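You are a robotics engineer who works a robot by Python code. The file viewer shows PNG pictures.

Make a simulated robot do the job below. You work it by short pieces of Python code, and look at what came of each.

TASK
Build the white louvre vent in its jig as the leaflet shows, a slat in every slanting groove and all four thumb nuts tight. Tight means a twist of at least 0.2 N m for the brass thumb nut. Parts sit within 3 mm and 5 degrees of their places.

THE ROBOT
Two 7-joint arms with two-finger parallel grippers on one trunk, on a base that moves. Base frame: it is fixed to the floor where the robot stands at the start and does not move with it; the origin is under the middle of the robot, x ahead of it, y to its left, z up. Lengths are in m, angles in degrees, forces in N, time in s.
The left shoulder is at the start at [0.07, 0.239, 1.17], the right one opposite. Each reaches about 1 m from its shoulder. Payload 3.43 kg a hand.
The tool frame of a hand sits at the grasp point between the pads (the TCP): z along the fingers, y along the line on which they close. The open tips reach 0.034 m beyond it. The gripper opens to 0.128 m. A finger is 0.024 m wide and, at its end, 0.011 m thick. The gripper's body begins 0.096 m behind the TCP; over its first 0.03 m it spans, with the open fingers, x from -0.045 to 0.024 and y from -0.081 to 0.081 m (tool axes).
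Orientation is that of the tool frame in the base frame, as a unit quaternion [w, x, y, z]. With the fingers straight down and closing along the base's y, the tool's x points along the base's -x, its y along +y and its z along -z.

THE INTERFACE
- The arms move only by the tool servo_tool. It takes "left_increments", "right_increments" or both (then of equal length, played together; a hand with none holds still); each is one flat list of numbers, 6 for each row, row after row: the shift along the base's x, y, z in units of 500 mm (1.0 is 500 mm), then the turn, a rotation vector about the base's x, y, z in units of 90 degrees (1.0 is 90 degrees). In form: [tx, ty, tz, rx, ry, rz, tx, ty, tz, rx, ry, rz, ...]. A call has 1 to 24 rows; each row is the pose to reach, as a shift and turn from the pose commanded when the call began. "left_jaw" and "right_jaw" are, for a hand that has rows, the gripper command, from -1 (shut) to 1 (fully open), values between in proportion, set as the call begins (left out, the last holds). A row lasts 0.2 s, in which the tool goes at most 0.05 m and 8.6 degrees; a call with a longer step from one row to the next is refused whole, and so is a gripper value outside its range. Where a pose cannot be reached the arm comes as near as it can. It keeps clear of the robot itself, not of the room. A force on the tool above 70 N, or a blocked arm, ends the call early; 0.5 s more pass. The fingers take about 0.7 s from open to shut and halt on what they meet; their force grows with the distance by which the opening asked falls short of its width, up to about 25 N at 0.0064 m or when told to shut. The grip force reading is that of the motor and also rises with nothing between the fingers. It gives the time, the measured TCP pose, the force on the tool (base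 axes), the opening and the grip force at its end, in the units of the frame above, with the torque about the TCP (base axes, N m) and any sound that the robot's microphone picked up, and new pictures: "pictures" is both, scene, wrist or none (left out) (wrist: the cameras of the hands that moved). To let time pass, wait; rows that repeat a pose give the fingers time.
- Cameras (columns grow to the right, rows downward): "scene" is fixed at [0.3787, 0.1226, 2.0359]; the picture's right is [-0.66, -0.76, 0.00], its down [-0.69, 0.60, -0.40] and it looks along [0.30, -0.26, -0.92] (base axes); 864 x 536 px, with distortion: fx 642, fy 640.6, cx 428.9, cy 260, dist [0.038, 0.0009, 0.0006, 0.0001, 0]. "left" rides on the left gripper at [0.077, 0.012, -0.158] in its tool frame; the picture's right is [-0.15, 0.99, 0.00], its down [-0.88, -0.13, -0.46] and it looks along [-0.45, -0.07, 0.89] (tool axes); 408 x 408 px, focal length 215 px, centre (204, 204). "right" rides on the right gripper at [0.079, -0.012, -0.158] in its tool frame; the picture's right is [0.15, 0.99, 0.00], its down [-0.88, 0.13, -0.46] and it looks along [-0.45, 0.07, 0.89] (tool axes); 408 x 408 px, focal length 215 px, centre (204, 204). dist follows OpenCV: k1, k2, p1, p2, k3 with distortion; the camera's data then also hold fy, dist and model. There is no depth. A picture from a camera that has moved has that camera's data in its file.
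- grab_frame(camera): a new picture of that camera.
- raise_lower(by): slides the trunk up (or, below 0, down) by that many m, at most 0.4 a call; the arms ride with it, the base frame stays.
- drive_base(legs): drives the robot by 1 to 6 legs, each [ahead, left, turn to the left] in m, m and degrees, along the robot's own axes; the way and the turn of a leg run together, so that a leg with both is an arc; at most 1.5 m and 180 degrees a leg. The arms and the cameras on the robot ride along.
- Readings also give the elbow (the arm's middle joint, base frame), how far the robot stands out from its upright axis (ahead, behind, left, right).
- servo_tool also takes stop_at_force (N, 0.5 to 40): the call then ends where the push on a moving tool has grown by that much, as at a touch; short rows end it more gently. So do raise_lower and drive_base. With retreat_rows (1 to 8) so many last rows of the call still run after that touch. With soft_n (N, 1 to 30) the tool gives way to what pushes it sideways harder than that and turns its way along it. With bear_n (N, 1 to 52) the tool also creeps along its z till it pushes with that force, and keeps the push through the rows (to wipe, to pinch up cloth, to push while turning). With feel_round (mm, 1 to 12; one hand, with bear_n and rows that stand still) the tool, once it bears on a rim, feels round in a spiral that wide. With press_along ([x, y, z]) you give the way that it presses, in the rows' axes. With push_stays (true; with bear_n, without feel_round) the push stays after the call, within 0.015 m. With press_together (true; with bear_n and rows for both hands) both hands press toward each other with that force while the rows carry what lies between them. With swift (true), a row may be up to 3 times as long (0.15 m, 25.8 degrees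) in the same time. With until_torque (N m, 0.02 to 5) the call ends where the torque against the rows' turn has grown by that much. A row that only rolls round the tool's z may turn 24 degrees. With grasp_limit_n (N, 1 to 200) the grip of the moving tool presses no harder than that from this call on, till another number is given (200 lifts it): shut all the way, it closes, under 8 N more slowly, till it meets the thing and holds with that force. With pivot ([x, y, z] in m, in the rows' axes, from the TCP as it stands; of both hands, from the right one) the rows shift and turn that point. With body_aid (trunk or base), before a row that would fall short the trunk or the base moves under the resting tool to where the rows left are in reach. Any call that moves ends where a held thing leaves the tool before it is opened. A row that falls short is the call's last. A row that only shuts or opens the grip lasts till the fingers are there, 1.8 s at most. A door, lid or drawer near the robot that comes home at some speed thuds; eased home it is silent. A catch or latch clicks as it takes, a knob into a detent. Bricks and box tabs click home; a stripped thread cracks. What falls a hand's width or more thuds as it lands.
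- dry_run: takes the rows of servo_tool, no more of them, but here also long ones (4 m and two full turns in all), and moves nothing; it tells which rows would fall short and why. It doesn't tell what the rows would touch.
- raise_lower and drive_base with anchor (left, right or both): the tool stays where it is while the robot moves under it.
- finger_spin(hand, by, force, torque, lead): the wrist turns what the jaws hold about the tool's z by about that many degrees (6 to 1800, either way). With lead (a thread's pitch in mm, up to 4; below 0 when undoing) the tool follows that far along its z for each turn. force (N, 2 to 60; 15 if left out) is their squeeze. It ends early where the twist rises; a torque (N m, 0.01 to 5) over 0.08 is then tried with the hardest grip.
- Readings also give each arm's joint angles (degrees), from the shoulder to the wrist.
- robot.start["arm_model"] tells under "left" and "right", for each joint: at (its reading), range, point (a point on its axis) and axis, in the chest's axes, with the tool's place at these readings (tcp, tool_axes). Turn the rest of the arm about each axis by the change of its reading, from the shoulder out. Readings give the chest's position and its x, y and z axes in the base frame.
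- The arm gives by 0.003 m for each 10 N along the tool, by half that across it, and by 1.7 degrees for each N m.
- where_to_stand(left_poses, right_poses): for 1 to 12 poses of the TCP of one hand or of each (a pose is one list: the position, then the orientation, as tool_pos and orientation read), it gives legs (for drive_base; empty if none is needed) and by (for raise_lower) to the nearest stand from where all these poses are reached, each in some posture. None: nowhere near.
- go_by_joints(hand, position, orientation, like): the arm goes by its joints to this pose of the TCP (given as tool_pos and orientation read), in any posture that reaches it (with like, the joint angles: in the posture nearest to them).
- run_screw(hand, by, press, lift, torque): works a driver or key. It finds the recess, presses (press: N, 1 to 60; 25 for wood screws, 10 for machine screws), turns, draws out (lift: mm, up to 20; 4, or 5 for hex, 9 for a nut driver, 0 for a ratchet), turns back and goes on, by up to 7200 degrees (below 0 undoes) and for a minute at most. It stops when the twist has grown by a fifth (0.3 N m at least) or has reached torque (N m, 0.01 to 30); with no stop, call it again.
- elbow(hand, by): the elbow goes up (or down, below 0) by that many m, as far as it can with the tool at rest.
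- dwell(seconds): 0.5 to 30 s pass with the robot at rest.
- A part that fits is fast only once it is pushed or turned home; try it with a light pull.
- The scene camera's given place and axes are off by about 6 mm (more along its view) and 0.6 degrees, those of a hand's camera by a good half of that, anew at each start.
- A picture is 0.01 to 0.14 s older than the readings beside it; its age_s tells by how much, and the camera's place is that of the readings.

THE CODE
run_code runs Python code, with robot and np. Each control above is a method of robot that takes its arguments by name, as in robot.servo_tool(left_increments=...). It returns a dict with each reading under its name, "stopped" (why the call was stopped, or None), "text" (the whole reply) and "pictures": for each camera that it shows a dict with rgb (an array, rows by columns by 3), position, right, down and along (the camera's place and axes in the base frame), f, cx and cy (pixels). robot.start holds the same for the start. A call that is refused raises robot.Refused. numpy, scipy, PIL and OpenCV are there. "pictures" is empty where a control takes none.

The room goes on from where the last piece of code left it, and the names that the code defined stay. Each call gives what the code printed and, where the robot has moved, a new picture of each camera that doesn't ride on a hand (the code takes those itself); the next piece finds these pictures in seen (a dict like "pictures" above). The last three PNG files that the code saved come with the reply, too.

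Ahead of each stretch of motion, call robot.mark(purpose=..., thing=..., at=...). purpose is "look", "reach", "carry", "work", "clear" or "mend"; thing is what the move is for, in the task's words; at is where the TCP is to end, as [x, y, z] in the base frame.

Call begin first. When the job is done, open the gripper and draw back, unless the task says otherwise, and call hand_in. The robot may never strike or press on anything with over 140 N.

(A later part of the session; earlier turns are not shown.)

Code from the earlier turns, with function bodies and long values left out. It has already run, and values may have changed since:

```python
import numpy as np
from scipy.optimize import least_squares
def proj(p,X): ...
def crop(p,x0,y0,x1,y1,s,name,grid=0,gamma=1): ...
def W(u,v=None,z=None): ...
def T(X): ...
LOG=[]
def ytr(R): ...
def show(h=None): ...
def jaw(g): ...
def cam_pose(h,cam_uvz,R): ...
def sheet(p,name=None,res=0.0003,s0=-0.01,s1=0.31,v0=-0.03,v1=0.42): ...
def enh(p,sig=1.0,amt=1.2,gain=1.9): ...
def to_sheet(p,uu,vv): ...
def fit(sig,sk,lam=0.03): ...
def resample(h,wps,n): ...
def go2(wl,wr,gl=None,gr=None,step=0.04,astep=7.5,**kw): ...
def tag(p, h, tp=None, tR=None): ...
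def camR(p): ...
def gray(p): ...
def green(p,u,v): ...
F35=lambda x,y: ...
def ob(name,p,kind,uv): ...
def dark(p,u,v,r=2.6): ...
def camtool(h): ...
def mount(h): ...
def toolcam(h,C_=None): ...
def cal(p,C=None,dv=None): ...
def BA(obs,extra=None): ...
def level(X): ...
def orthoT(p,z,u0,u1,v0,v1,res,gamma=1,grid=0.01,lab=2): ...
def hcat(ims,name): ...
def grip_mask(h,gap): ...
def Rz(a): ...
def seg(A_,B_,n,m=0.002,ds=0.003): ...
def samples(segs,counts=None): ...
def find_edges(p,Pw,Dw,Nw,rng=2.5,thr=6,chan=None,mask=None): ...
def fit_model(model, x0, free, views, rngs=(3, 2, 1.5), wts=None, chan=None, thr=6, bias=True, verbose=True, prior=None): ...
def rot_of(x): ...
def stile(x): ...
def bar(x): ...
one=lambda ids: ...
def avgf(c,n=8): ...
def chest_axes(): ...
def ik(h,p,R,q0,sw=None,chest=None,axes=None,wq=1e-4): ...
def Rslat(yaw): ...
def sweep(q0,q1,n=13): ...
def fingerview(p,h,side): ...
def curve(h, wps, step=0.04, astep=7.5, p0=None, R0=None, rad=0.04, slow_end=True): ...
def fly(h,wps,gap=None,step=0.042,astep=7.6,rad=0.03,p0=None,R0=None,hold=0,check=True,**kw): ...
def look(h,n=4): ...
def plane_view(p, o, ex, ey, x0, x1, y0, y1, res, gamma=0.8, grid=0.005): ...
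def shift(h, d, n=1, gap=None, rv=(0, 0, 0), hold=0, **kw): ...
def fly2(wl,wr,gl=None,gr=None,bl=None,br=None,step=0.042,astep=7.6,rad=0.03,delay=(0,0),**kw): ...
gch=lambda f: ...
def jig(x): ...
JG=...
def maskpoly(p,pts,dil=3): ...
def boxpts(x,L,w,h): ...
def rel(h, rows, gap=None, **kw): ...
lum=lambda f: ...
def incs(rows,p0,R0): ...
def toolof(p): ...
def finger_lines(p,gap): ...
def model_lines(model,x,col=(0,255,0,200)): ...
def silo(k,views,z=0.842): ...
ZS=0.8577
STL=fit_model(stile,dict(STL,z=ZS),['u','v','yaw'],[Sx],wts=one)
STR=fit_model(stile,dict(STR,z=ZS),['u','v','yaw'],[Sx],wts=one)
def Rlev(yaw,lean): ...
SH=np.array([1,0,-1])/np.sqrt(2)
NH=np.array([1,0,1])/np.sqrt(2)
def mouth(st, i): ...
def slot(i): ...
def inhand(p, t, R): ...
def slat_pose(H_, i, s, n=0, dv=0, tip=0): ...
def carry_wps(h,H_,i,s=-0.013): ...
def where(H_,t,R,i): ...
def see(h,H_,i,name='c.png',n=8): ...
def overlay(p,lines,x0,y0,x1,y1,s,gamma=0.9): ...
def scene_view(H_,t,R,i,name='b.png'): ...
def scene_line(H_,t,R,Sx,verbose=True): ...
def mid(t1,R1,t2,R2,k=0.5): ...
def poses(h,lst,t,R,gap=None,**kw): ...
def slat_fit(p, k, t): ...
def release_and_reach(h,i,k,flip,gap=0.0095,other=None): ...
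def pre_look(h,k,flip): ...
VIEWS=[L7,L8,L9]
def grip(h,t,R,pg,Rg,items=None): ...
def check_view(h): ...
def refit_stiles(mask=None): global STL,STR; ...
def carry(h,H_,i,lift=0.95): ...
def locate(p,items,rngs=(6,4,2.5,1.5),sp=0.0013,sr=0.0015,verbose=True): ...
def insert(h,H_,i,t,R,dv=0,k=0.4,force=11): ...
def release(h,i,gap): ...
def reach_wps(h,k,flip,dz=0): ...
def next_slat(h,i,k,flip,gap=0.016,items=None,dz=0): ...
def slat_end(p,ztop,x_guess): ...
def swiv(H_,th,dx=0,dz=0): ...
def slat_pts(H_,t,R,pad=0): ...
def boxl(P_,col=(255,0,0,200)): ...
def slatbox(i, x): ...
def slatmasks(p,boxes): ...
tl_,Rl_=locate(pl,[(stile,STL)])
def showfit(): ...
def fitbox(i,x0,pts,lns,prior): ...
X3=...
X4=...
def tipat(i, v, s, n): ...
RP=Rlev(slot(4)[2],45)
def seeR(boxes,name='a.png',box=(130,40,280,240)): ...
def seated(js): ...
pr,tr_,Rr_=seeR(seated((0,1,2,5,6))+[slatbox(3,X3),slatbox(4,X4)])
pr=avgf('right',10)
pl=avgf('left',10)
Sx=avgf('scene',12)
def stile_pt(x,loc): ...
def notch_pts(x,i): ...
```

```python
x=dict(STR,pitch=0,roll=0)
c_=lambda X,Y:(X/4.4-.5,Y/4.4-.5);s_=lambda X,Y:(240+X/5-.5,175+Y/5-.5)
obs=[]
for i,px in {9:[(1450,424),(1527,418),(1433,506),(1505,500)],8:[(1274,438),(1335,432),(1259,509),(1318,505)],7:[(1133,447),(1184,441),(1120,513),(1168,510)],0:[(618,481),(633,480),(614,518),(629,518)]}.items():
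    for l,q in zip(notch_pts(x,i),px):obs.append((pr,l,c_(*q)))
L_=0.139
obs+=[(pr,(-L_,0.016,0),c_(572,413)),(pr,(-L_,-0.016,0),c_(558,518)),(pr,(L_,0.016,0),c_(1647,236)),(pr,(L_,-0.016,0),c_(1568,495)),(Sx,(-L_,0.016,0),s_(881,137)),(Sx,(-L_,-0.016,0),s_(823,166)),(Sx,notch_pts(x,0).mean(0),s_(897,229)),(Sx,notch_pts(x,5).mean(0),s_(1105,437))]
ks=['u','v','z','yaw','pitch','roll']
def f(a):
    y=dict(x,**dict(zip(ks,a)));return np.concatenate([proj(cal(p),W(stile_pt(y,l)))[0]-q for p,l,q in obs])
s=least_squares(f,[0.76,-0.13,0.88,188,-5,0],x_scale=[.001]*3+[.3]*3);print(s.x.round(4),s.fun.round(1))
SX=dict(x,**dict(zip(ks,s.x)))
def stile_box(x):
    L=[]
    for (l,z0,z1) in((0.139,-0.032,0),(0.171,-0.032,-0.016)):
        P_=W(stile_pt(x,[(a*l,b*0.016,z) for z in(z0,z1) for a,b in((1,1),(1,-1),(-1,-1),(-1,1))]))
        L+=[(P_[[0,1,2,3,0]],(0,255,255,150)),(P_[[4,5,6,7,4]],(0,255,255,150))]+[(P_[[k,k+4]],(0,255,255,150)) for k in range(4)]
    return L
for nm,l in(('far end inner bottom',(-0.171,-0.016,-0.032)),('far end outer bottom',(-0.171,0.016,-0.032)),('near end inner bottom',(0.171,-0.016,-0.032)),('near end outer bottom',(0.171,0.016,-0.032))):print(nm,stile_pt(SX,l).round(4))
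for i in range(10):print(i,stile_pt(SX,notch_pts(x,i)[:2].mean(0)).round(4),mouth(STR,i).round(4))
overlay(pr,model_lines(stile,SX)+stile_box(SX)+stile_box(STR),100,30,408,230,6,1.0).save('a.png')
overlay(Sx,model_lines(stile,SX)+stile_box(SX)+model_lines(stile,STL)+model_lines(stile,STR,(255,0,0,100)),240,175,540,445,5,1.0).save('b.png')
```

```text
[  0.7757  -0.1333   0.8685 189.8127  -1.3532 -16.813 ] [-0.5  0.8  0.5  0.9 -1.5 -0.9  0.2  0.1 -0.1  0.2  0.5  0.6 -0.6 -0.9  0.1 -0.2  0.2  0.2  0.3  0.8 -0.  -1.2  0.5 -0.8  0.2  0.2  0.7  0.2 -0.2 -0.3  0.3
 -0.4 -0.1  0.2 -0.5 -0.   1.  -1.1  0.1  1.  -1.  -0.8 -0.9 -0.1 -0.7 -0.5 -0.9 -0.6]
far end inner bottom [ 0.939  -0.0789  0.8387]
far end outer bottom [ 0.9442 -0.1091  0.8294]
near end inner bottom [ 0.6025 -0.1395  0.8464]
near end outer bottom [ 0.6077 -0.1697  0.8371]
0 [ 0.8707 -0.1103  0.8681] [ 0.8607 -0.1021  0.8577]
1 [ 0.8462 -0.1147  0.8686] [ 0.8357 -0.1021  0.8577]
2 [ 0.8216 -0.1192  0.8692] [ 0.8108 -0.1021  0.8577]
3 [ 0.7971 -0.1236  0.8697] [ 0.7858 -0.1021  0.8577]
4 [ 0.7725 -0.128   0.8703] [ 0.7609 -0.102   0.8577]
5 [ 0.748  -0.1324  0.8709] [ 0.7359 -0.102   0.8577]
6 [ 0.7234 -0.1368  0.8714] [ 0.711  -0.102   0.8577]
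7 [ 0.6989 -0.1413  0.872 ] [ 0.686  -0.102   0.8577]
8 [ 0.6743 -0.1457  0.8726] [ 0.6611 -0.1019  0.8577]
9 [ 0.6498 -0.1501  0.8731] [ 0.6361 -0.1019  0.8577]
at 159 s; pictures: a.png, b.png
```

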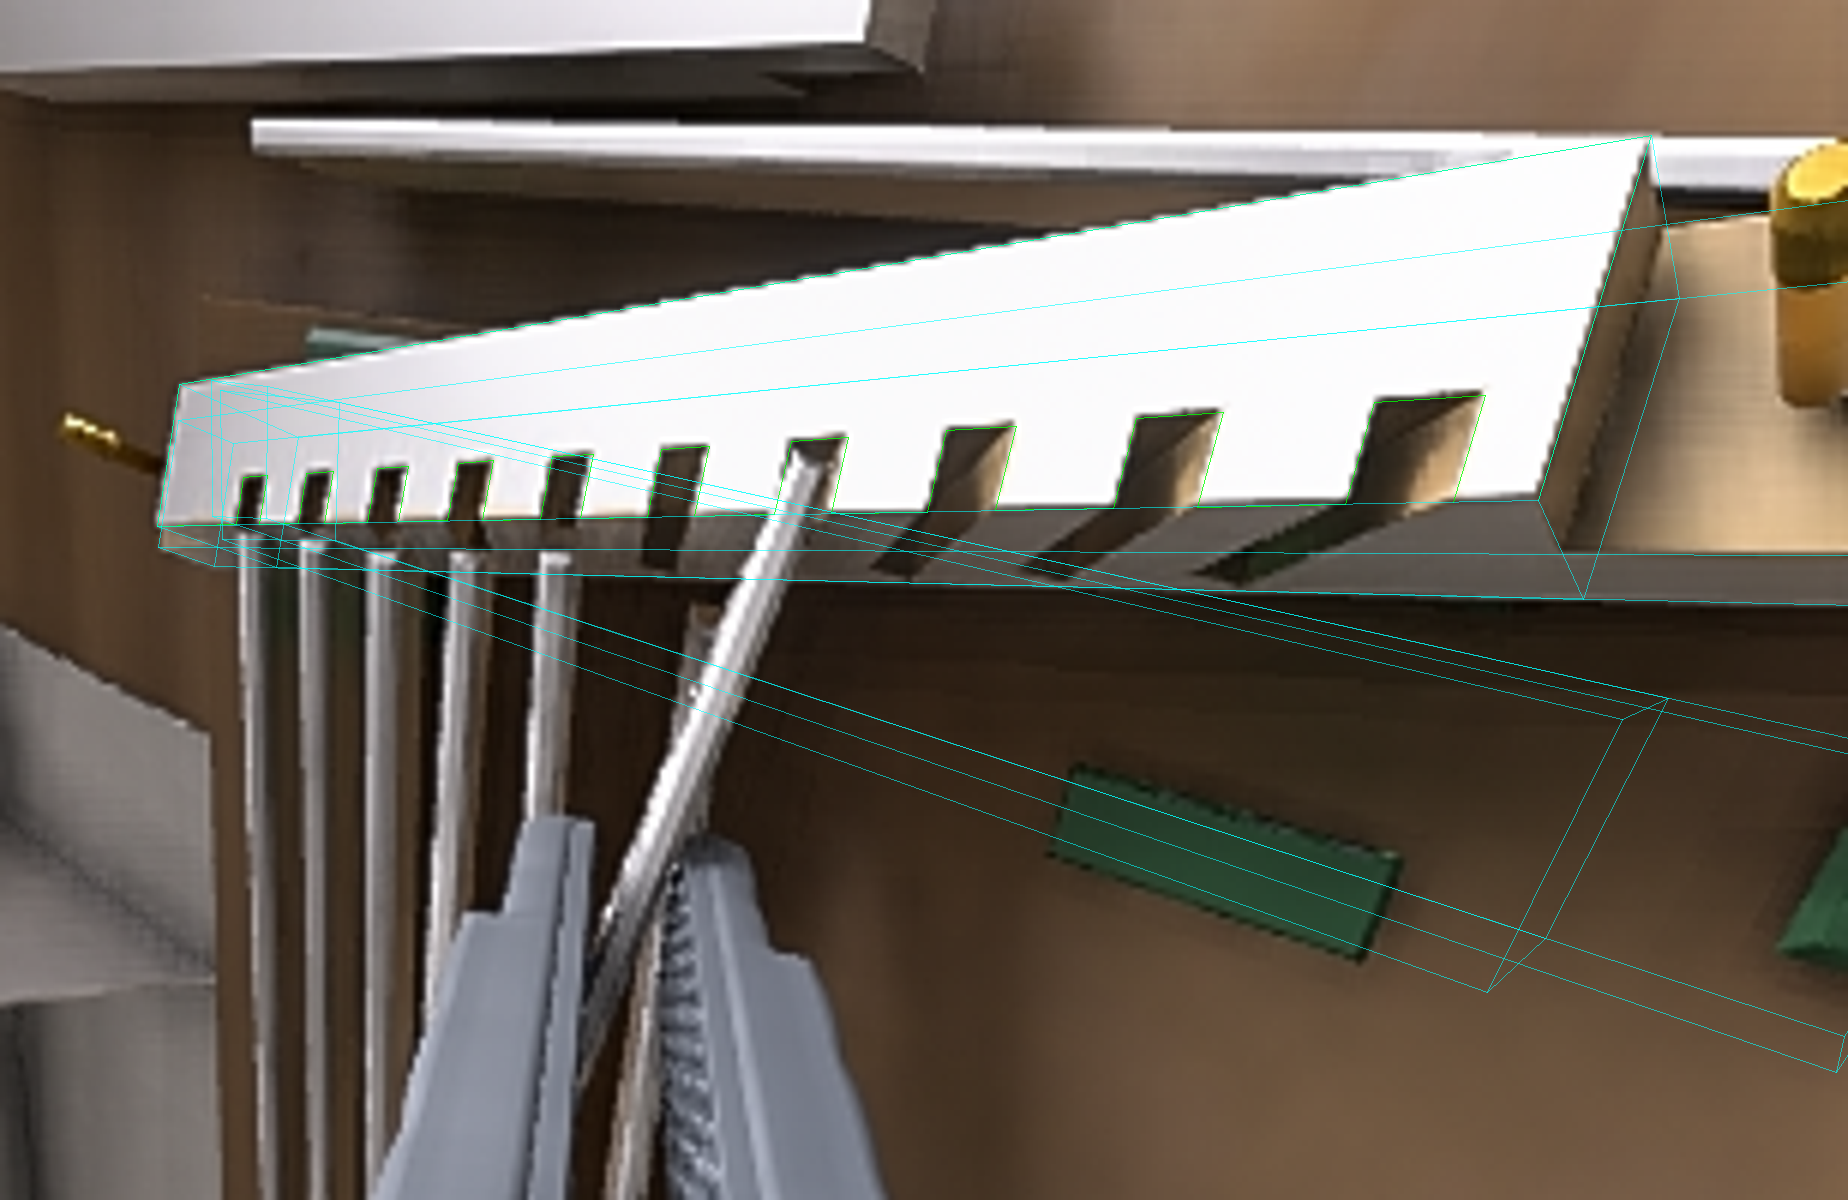

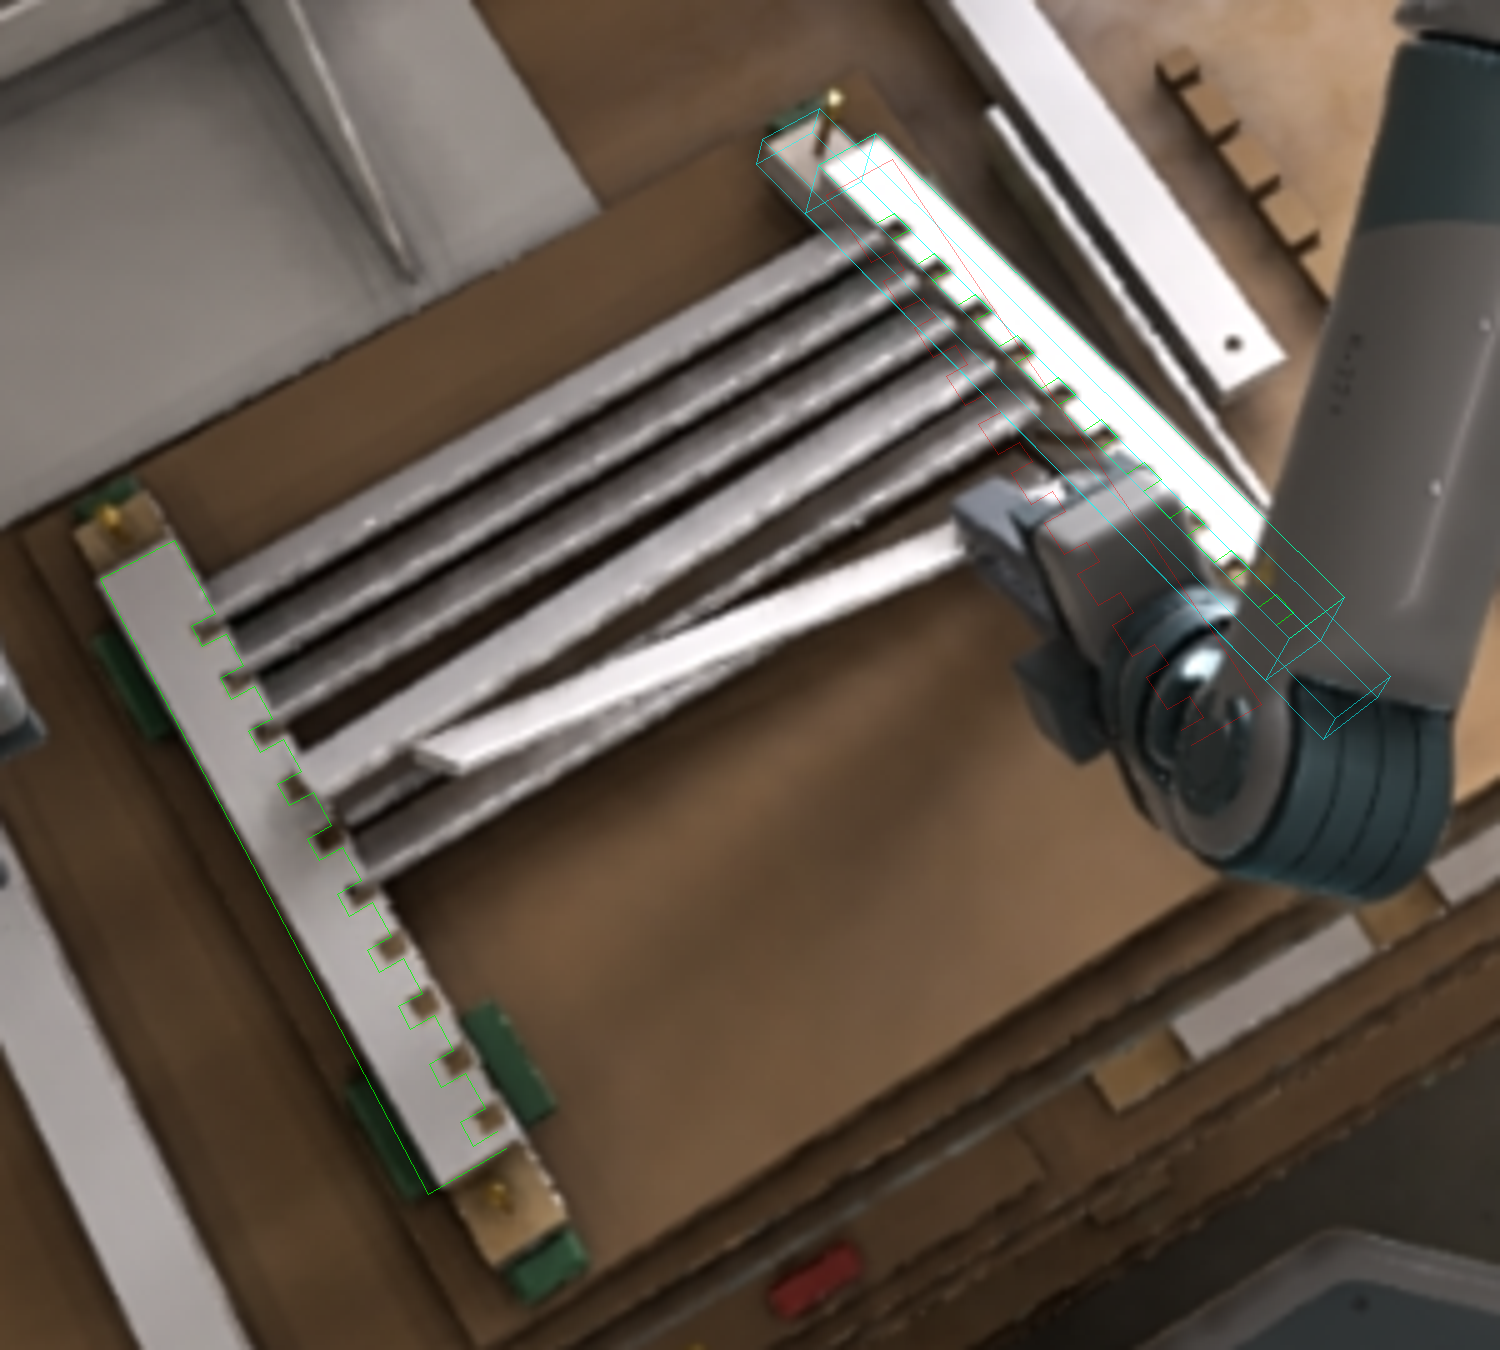

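```python
pr=avgf('right',16); pl=avgf('left',16); Sx=avgf('scene',20)
crop(pr,125,95,265,175,13,'a.png',10,0.6)
crop(pl,300,85,370,260,10,'b.png',10,0.9)
crop(Sx,250,260,360,440,9,'c.png',10,0.8);print(len(VIEWS),[ (v['hand'],T(v['position']).round(2)) for v in VIEWS])
```

```text
5 [('left', array([0.68, 0.29, 1.05])), ('left', array([0.68, 0.29, 1.02])), ('left', array([0.86, 0.28, 1.04])), ('left', array([0.86, 0.29, 1.02])), ('left', array([0.9 , 0.37, 1.02]))]
at 159 s; pictures: a.png, b.png, c.png
```

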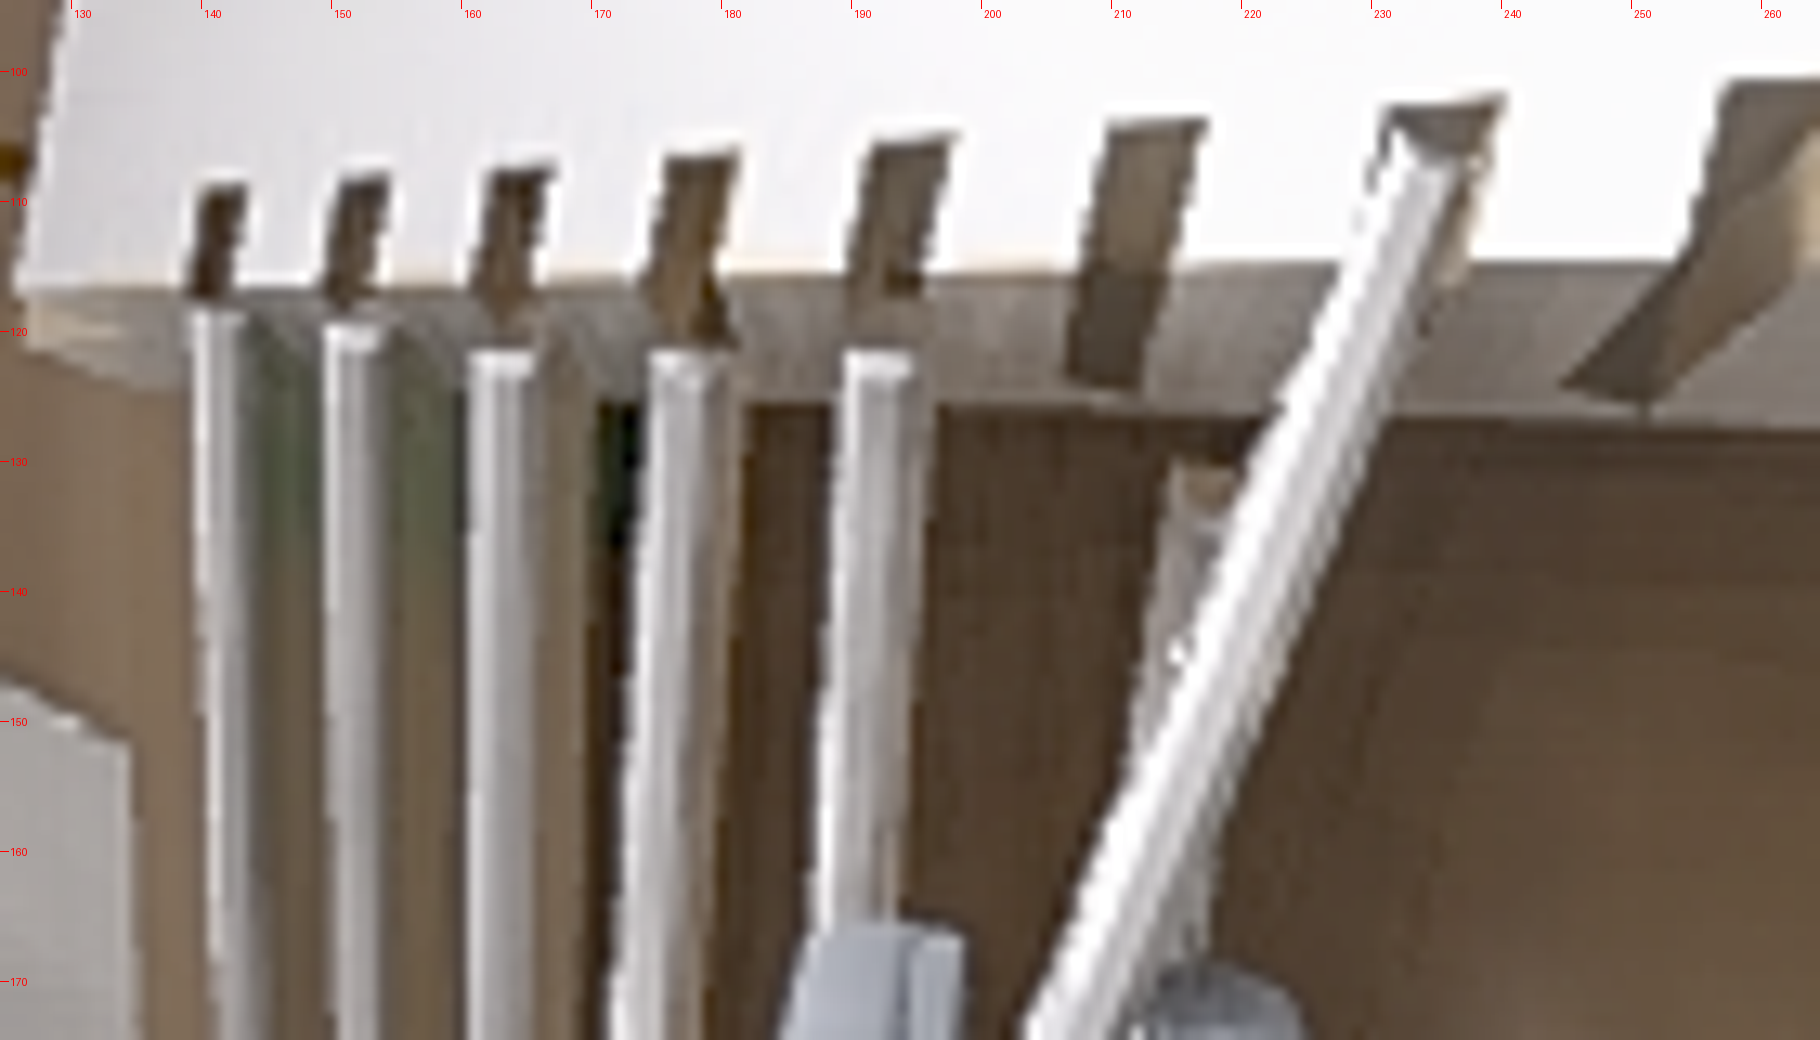

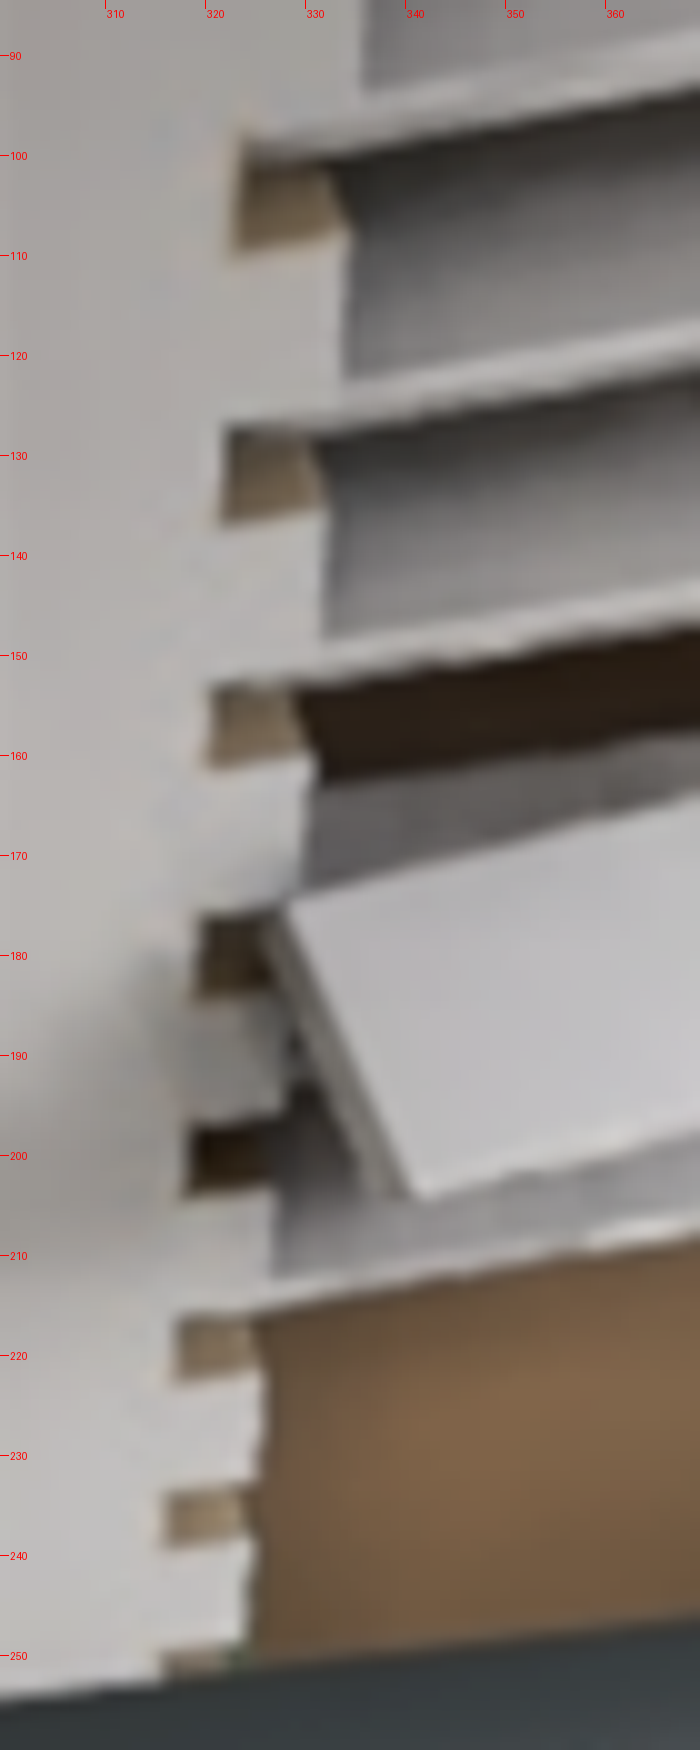

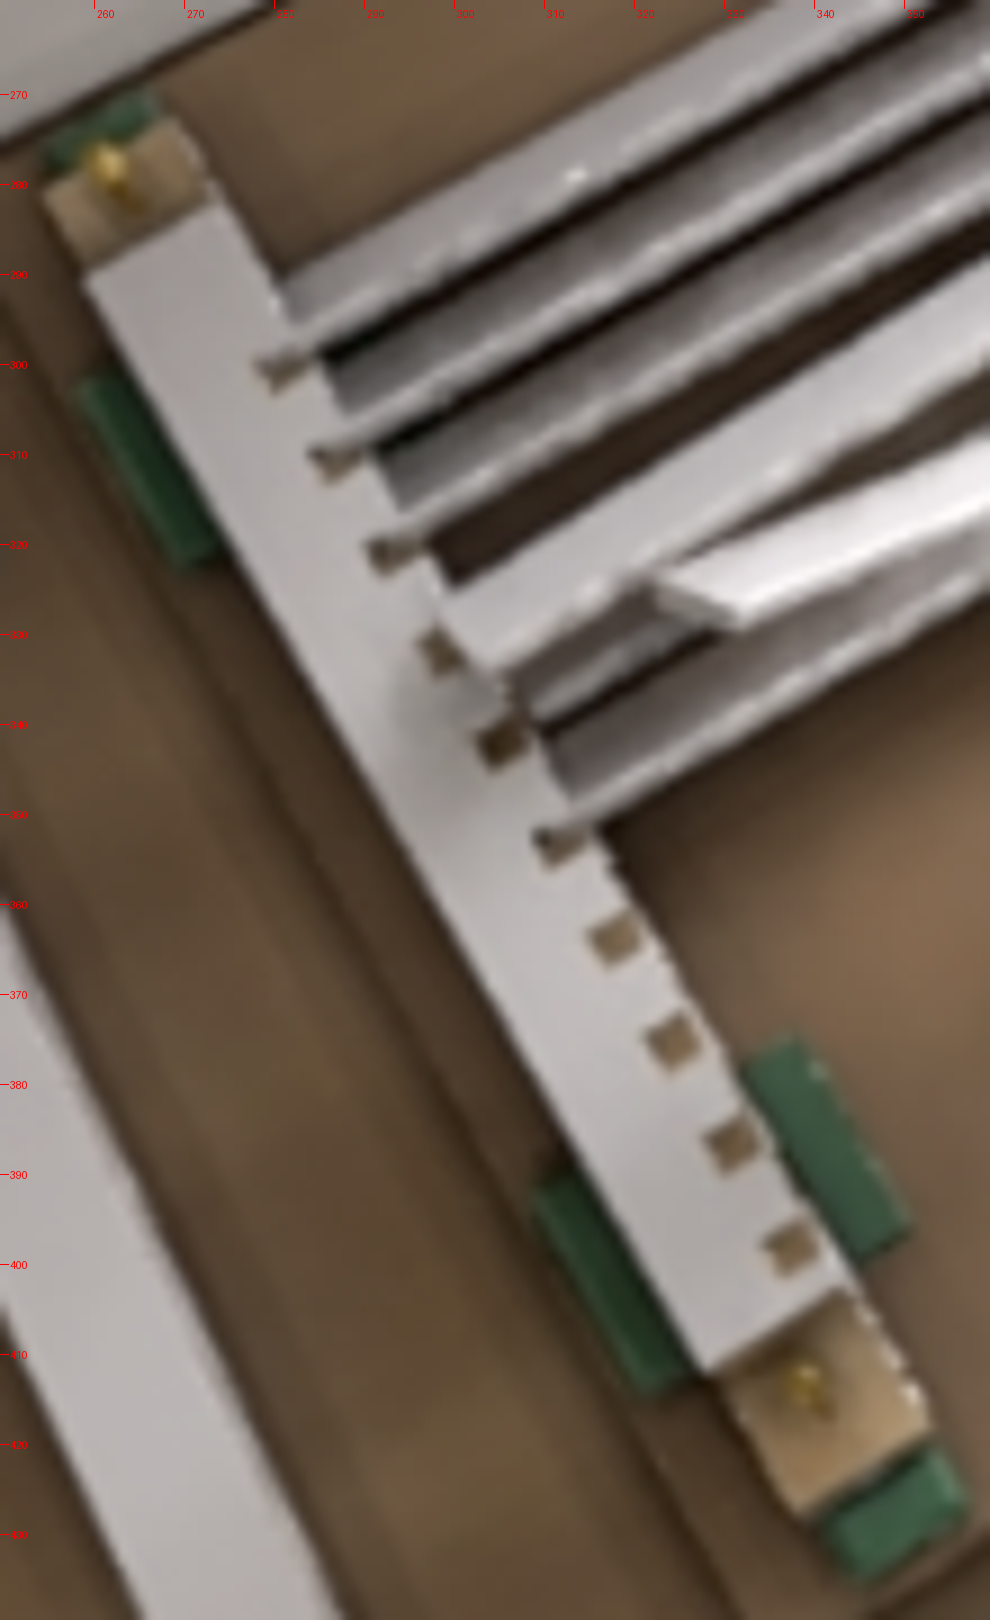

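```python
crop(Sx,385,185,480,300,13,'a.png',10,1.0)
S0=dict(robot.start['pictures']['scene']);S0['hand']='scene'
crop(S0,240,175,540,445,5,'b.png',20,0.8)
hcat([overlay(v,[],200,0,408,300,3,0.9) for v in VIEWS[:3]],'c.png')
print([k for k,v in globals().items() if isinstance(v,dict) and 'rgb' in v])
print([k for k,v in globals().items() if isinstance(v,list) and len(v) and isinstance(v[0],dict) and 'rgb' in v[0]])
```

```text
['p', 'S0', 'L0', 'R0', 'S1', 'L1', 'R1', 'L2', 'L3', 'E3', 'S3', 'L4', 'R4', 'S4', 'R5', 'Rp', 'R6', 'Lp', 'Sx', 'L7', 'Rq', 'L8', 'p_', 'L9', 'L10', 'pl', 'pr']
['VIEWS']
at 159 s; pictures: a.png, b.png, c.png
```

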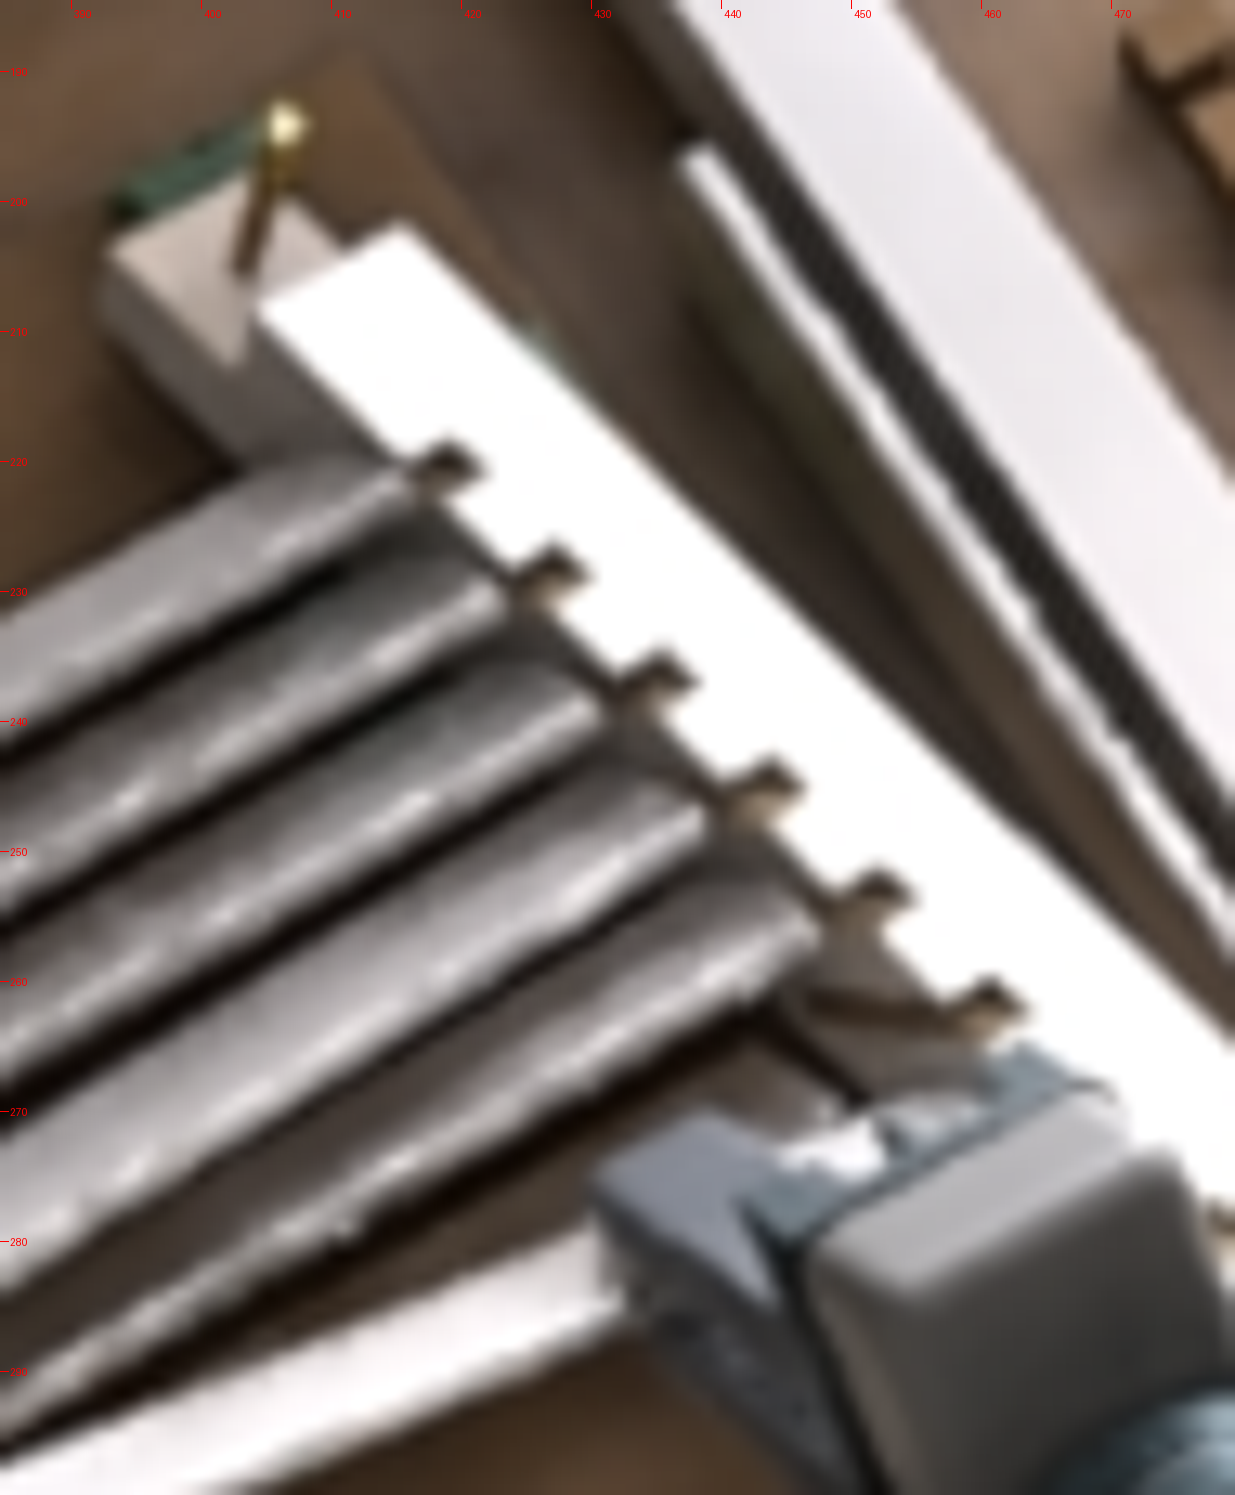

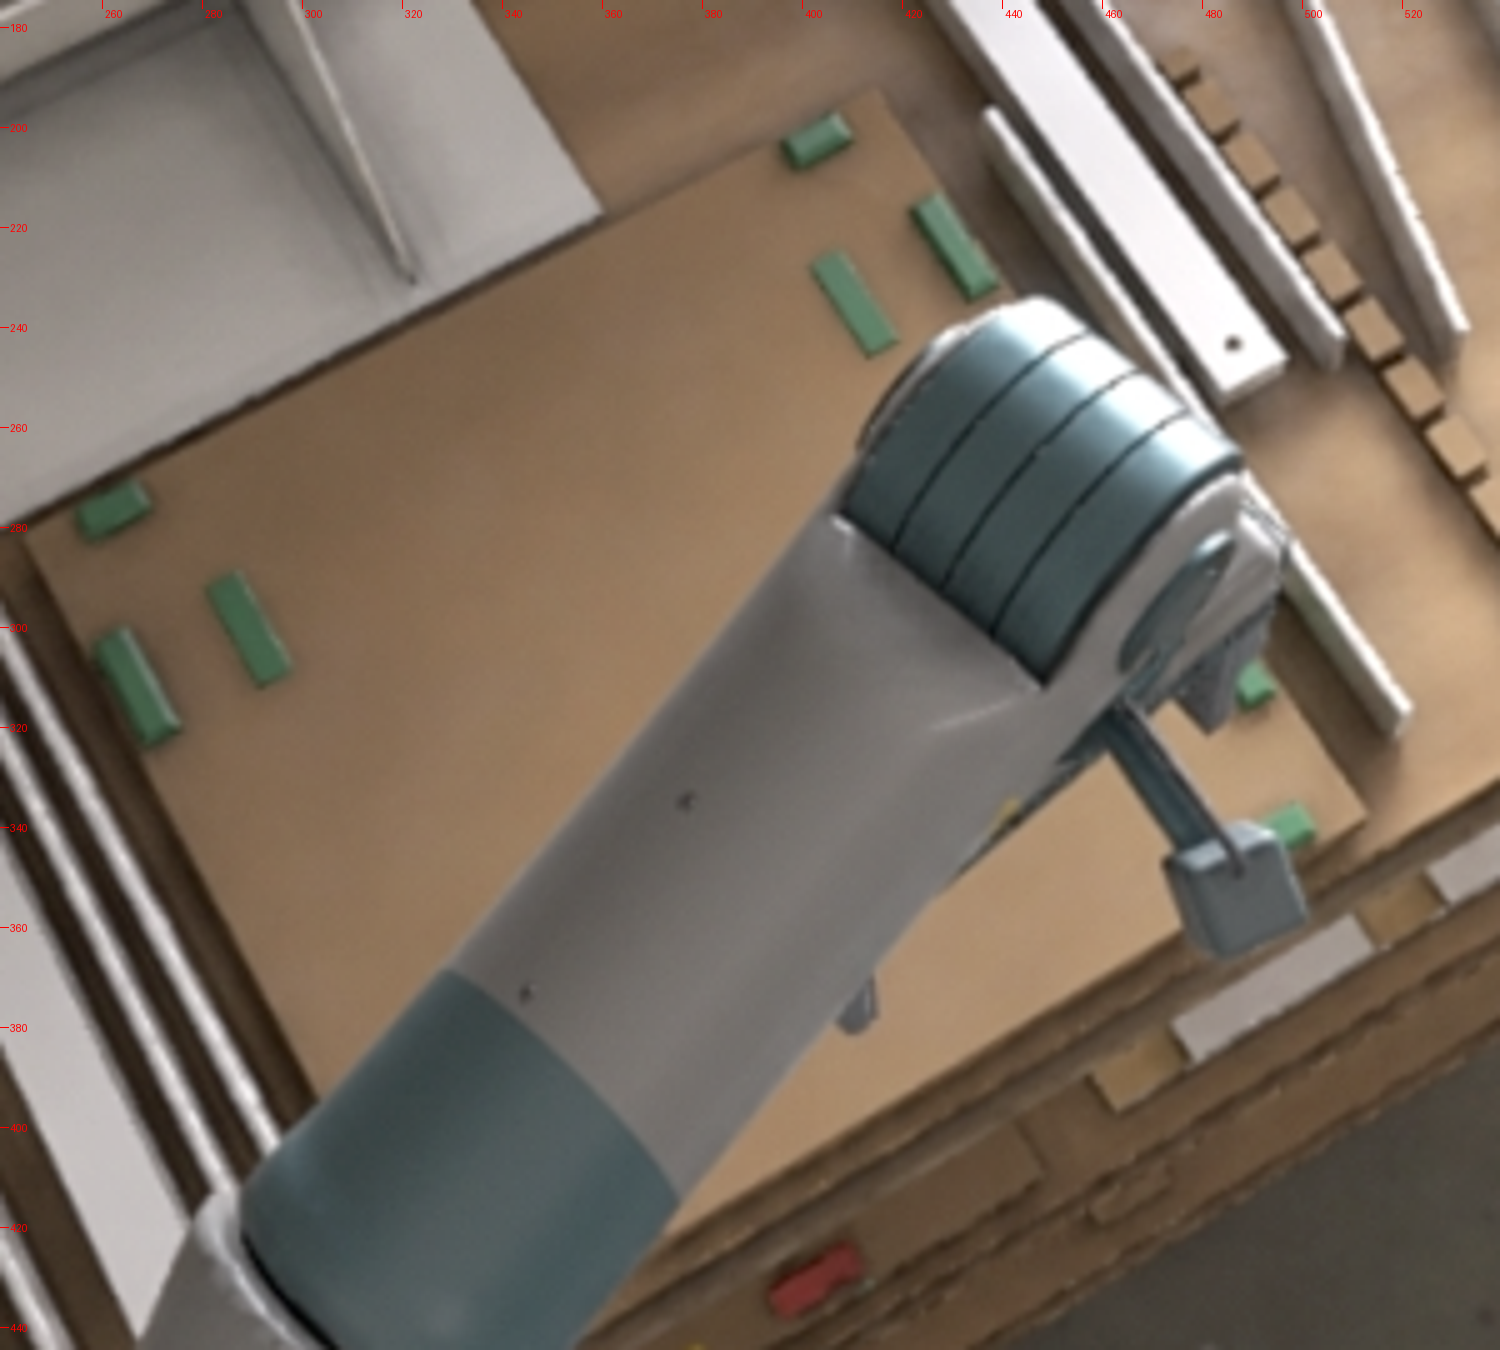

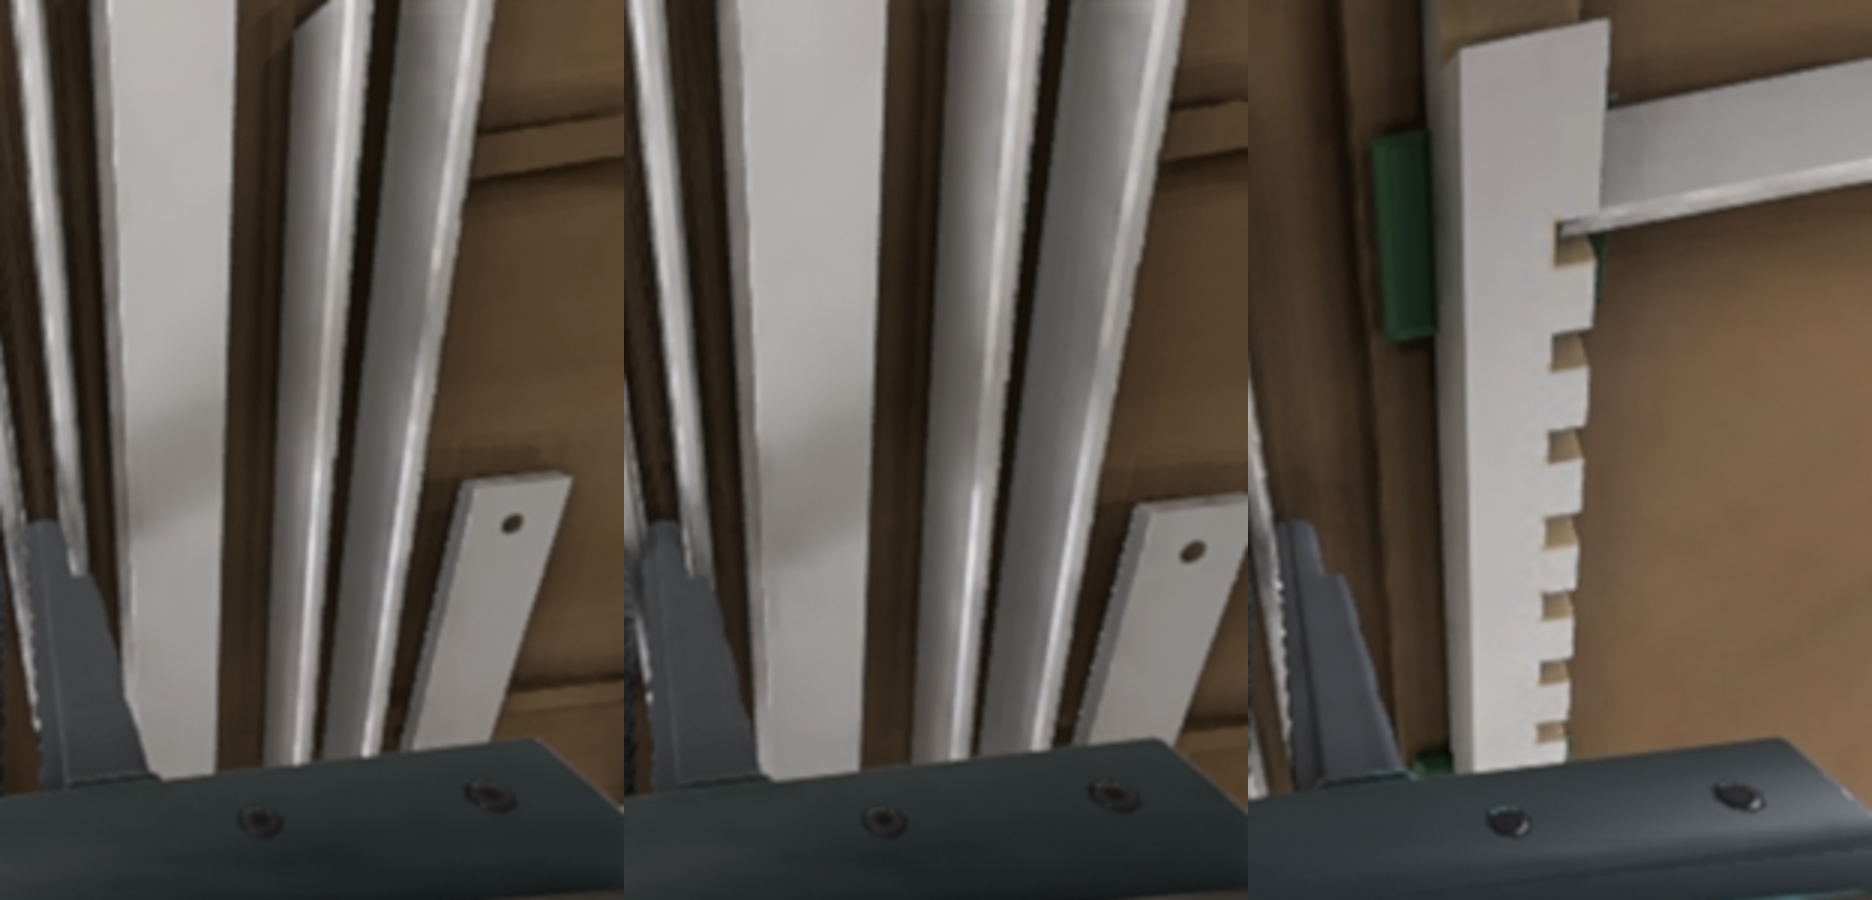

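```python
STL0,STR0,JG0=dict(STL),dict(STR),dict(JG)
x=dict(STL,yaw=STL['yaw']+1.2,v=STL['v']-0.003)
Sx['mask']=np.zeros(Sx['rgb'].shape[:2],bool)
XL=fit_model(stile,x,['u','v','yaw'],[Sx],rngs=(3,2,1.5))
pl['dv']=np.zeros(6)
tl2,Rl2=locate(pl,[(stile,XL)]);print(T(tl2),ytr(Rl2),'before',T(tl_),ytr(Rl_))
def moved(x,x0,x1):
    d=x1['yaw']-x0['yaw'];c=Rz(d)@np.array([x['u']-x0['u'],x['v']-x0['v'],0]);return dict(x,u=x1['u']+c[0],v=x1['v']+c[1],yaw=x['yaw']+d)
XR=moved(STR0,STL0,XL);XJ=moved(JG0,STL0,XL);print(XR,XJ)
overlay(Sx,model_lines(stile,XL)+model_lines(jig,XJ,(255,255,0,200))+stile_box(XR),240,175,540,445,5,1.0).save('a.png')
overlay(pr,model_lines(jig,XJ,(255,255,0,200))+stile_box(XR),100,30,408,230,6,0.8).save('b.png')
overlay(pl,model_lines(stile,XL)+stile_box(XL),250,0,408,280,4.5,1.0).save('c.png')
```

```text
{'u': 0.7643, 'v': 0.2181, 'yaw': 1.29} bias [0.23] n [142] med 0.09
view shift mm [ 2.7 -0.3 -3.4] deg [0.   0.06 0.02] bias 0.28 n [99] med 0.08
[0.81177265 0.33212942 0.91868294] [178.9   -0.25   0.44] before [0.81121786 0.33196794 0.92008153] [179.05  -0.25   0.45]
{'L': 0.278, 'w': 0.032, 'n0': np.float64(0.014691659509547794), 'pit': np.float64(0.024951845890448146), 'm': 0.0098, 'd': np.float64(0.010000251985491185), 'z': 0.8577, 'u': np.float64(0.7716181016457712), 'v': np.float64(-0.11019549983430005), 'yaw': np.float64(181.29679015374032), 'e': 1, 's': -1, 'pitch': 0} {'u': np.float64(0.7666306665540132), 'v': np.float64(0.054276593482249946), 'z': np.float64(0.827004187073777), 'yaw': np.float64(1.249223031627451), 'du': np.float64(0.10498255895137185), 'dv': np.float64(0.1400726317182792), 'bl': np.float64(0.049364685187365906), 'bw': np.float64(0.015030168253792503)}
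at 159 s; pictures: a.png, b.png, c.png
```

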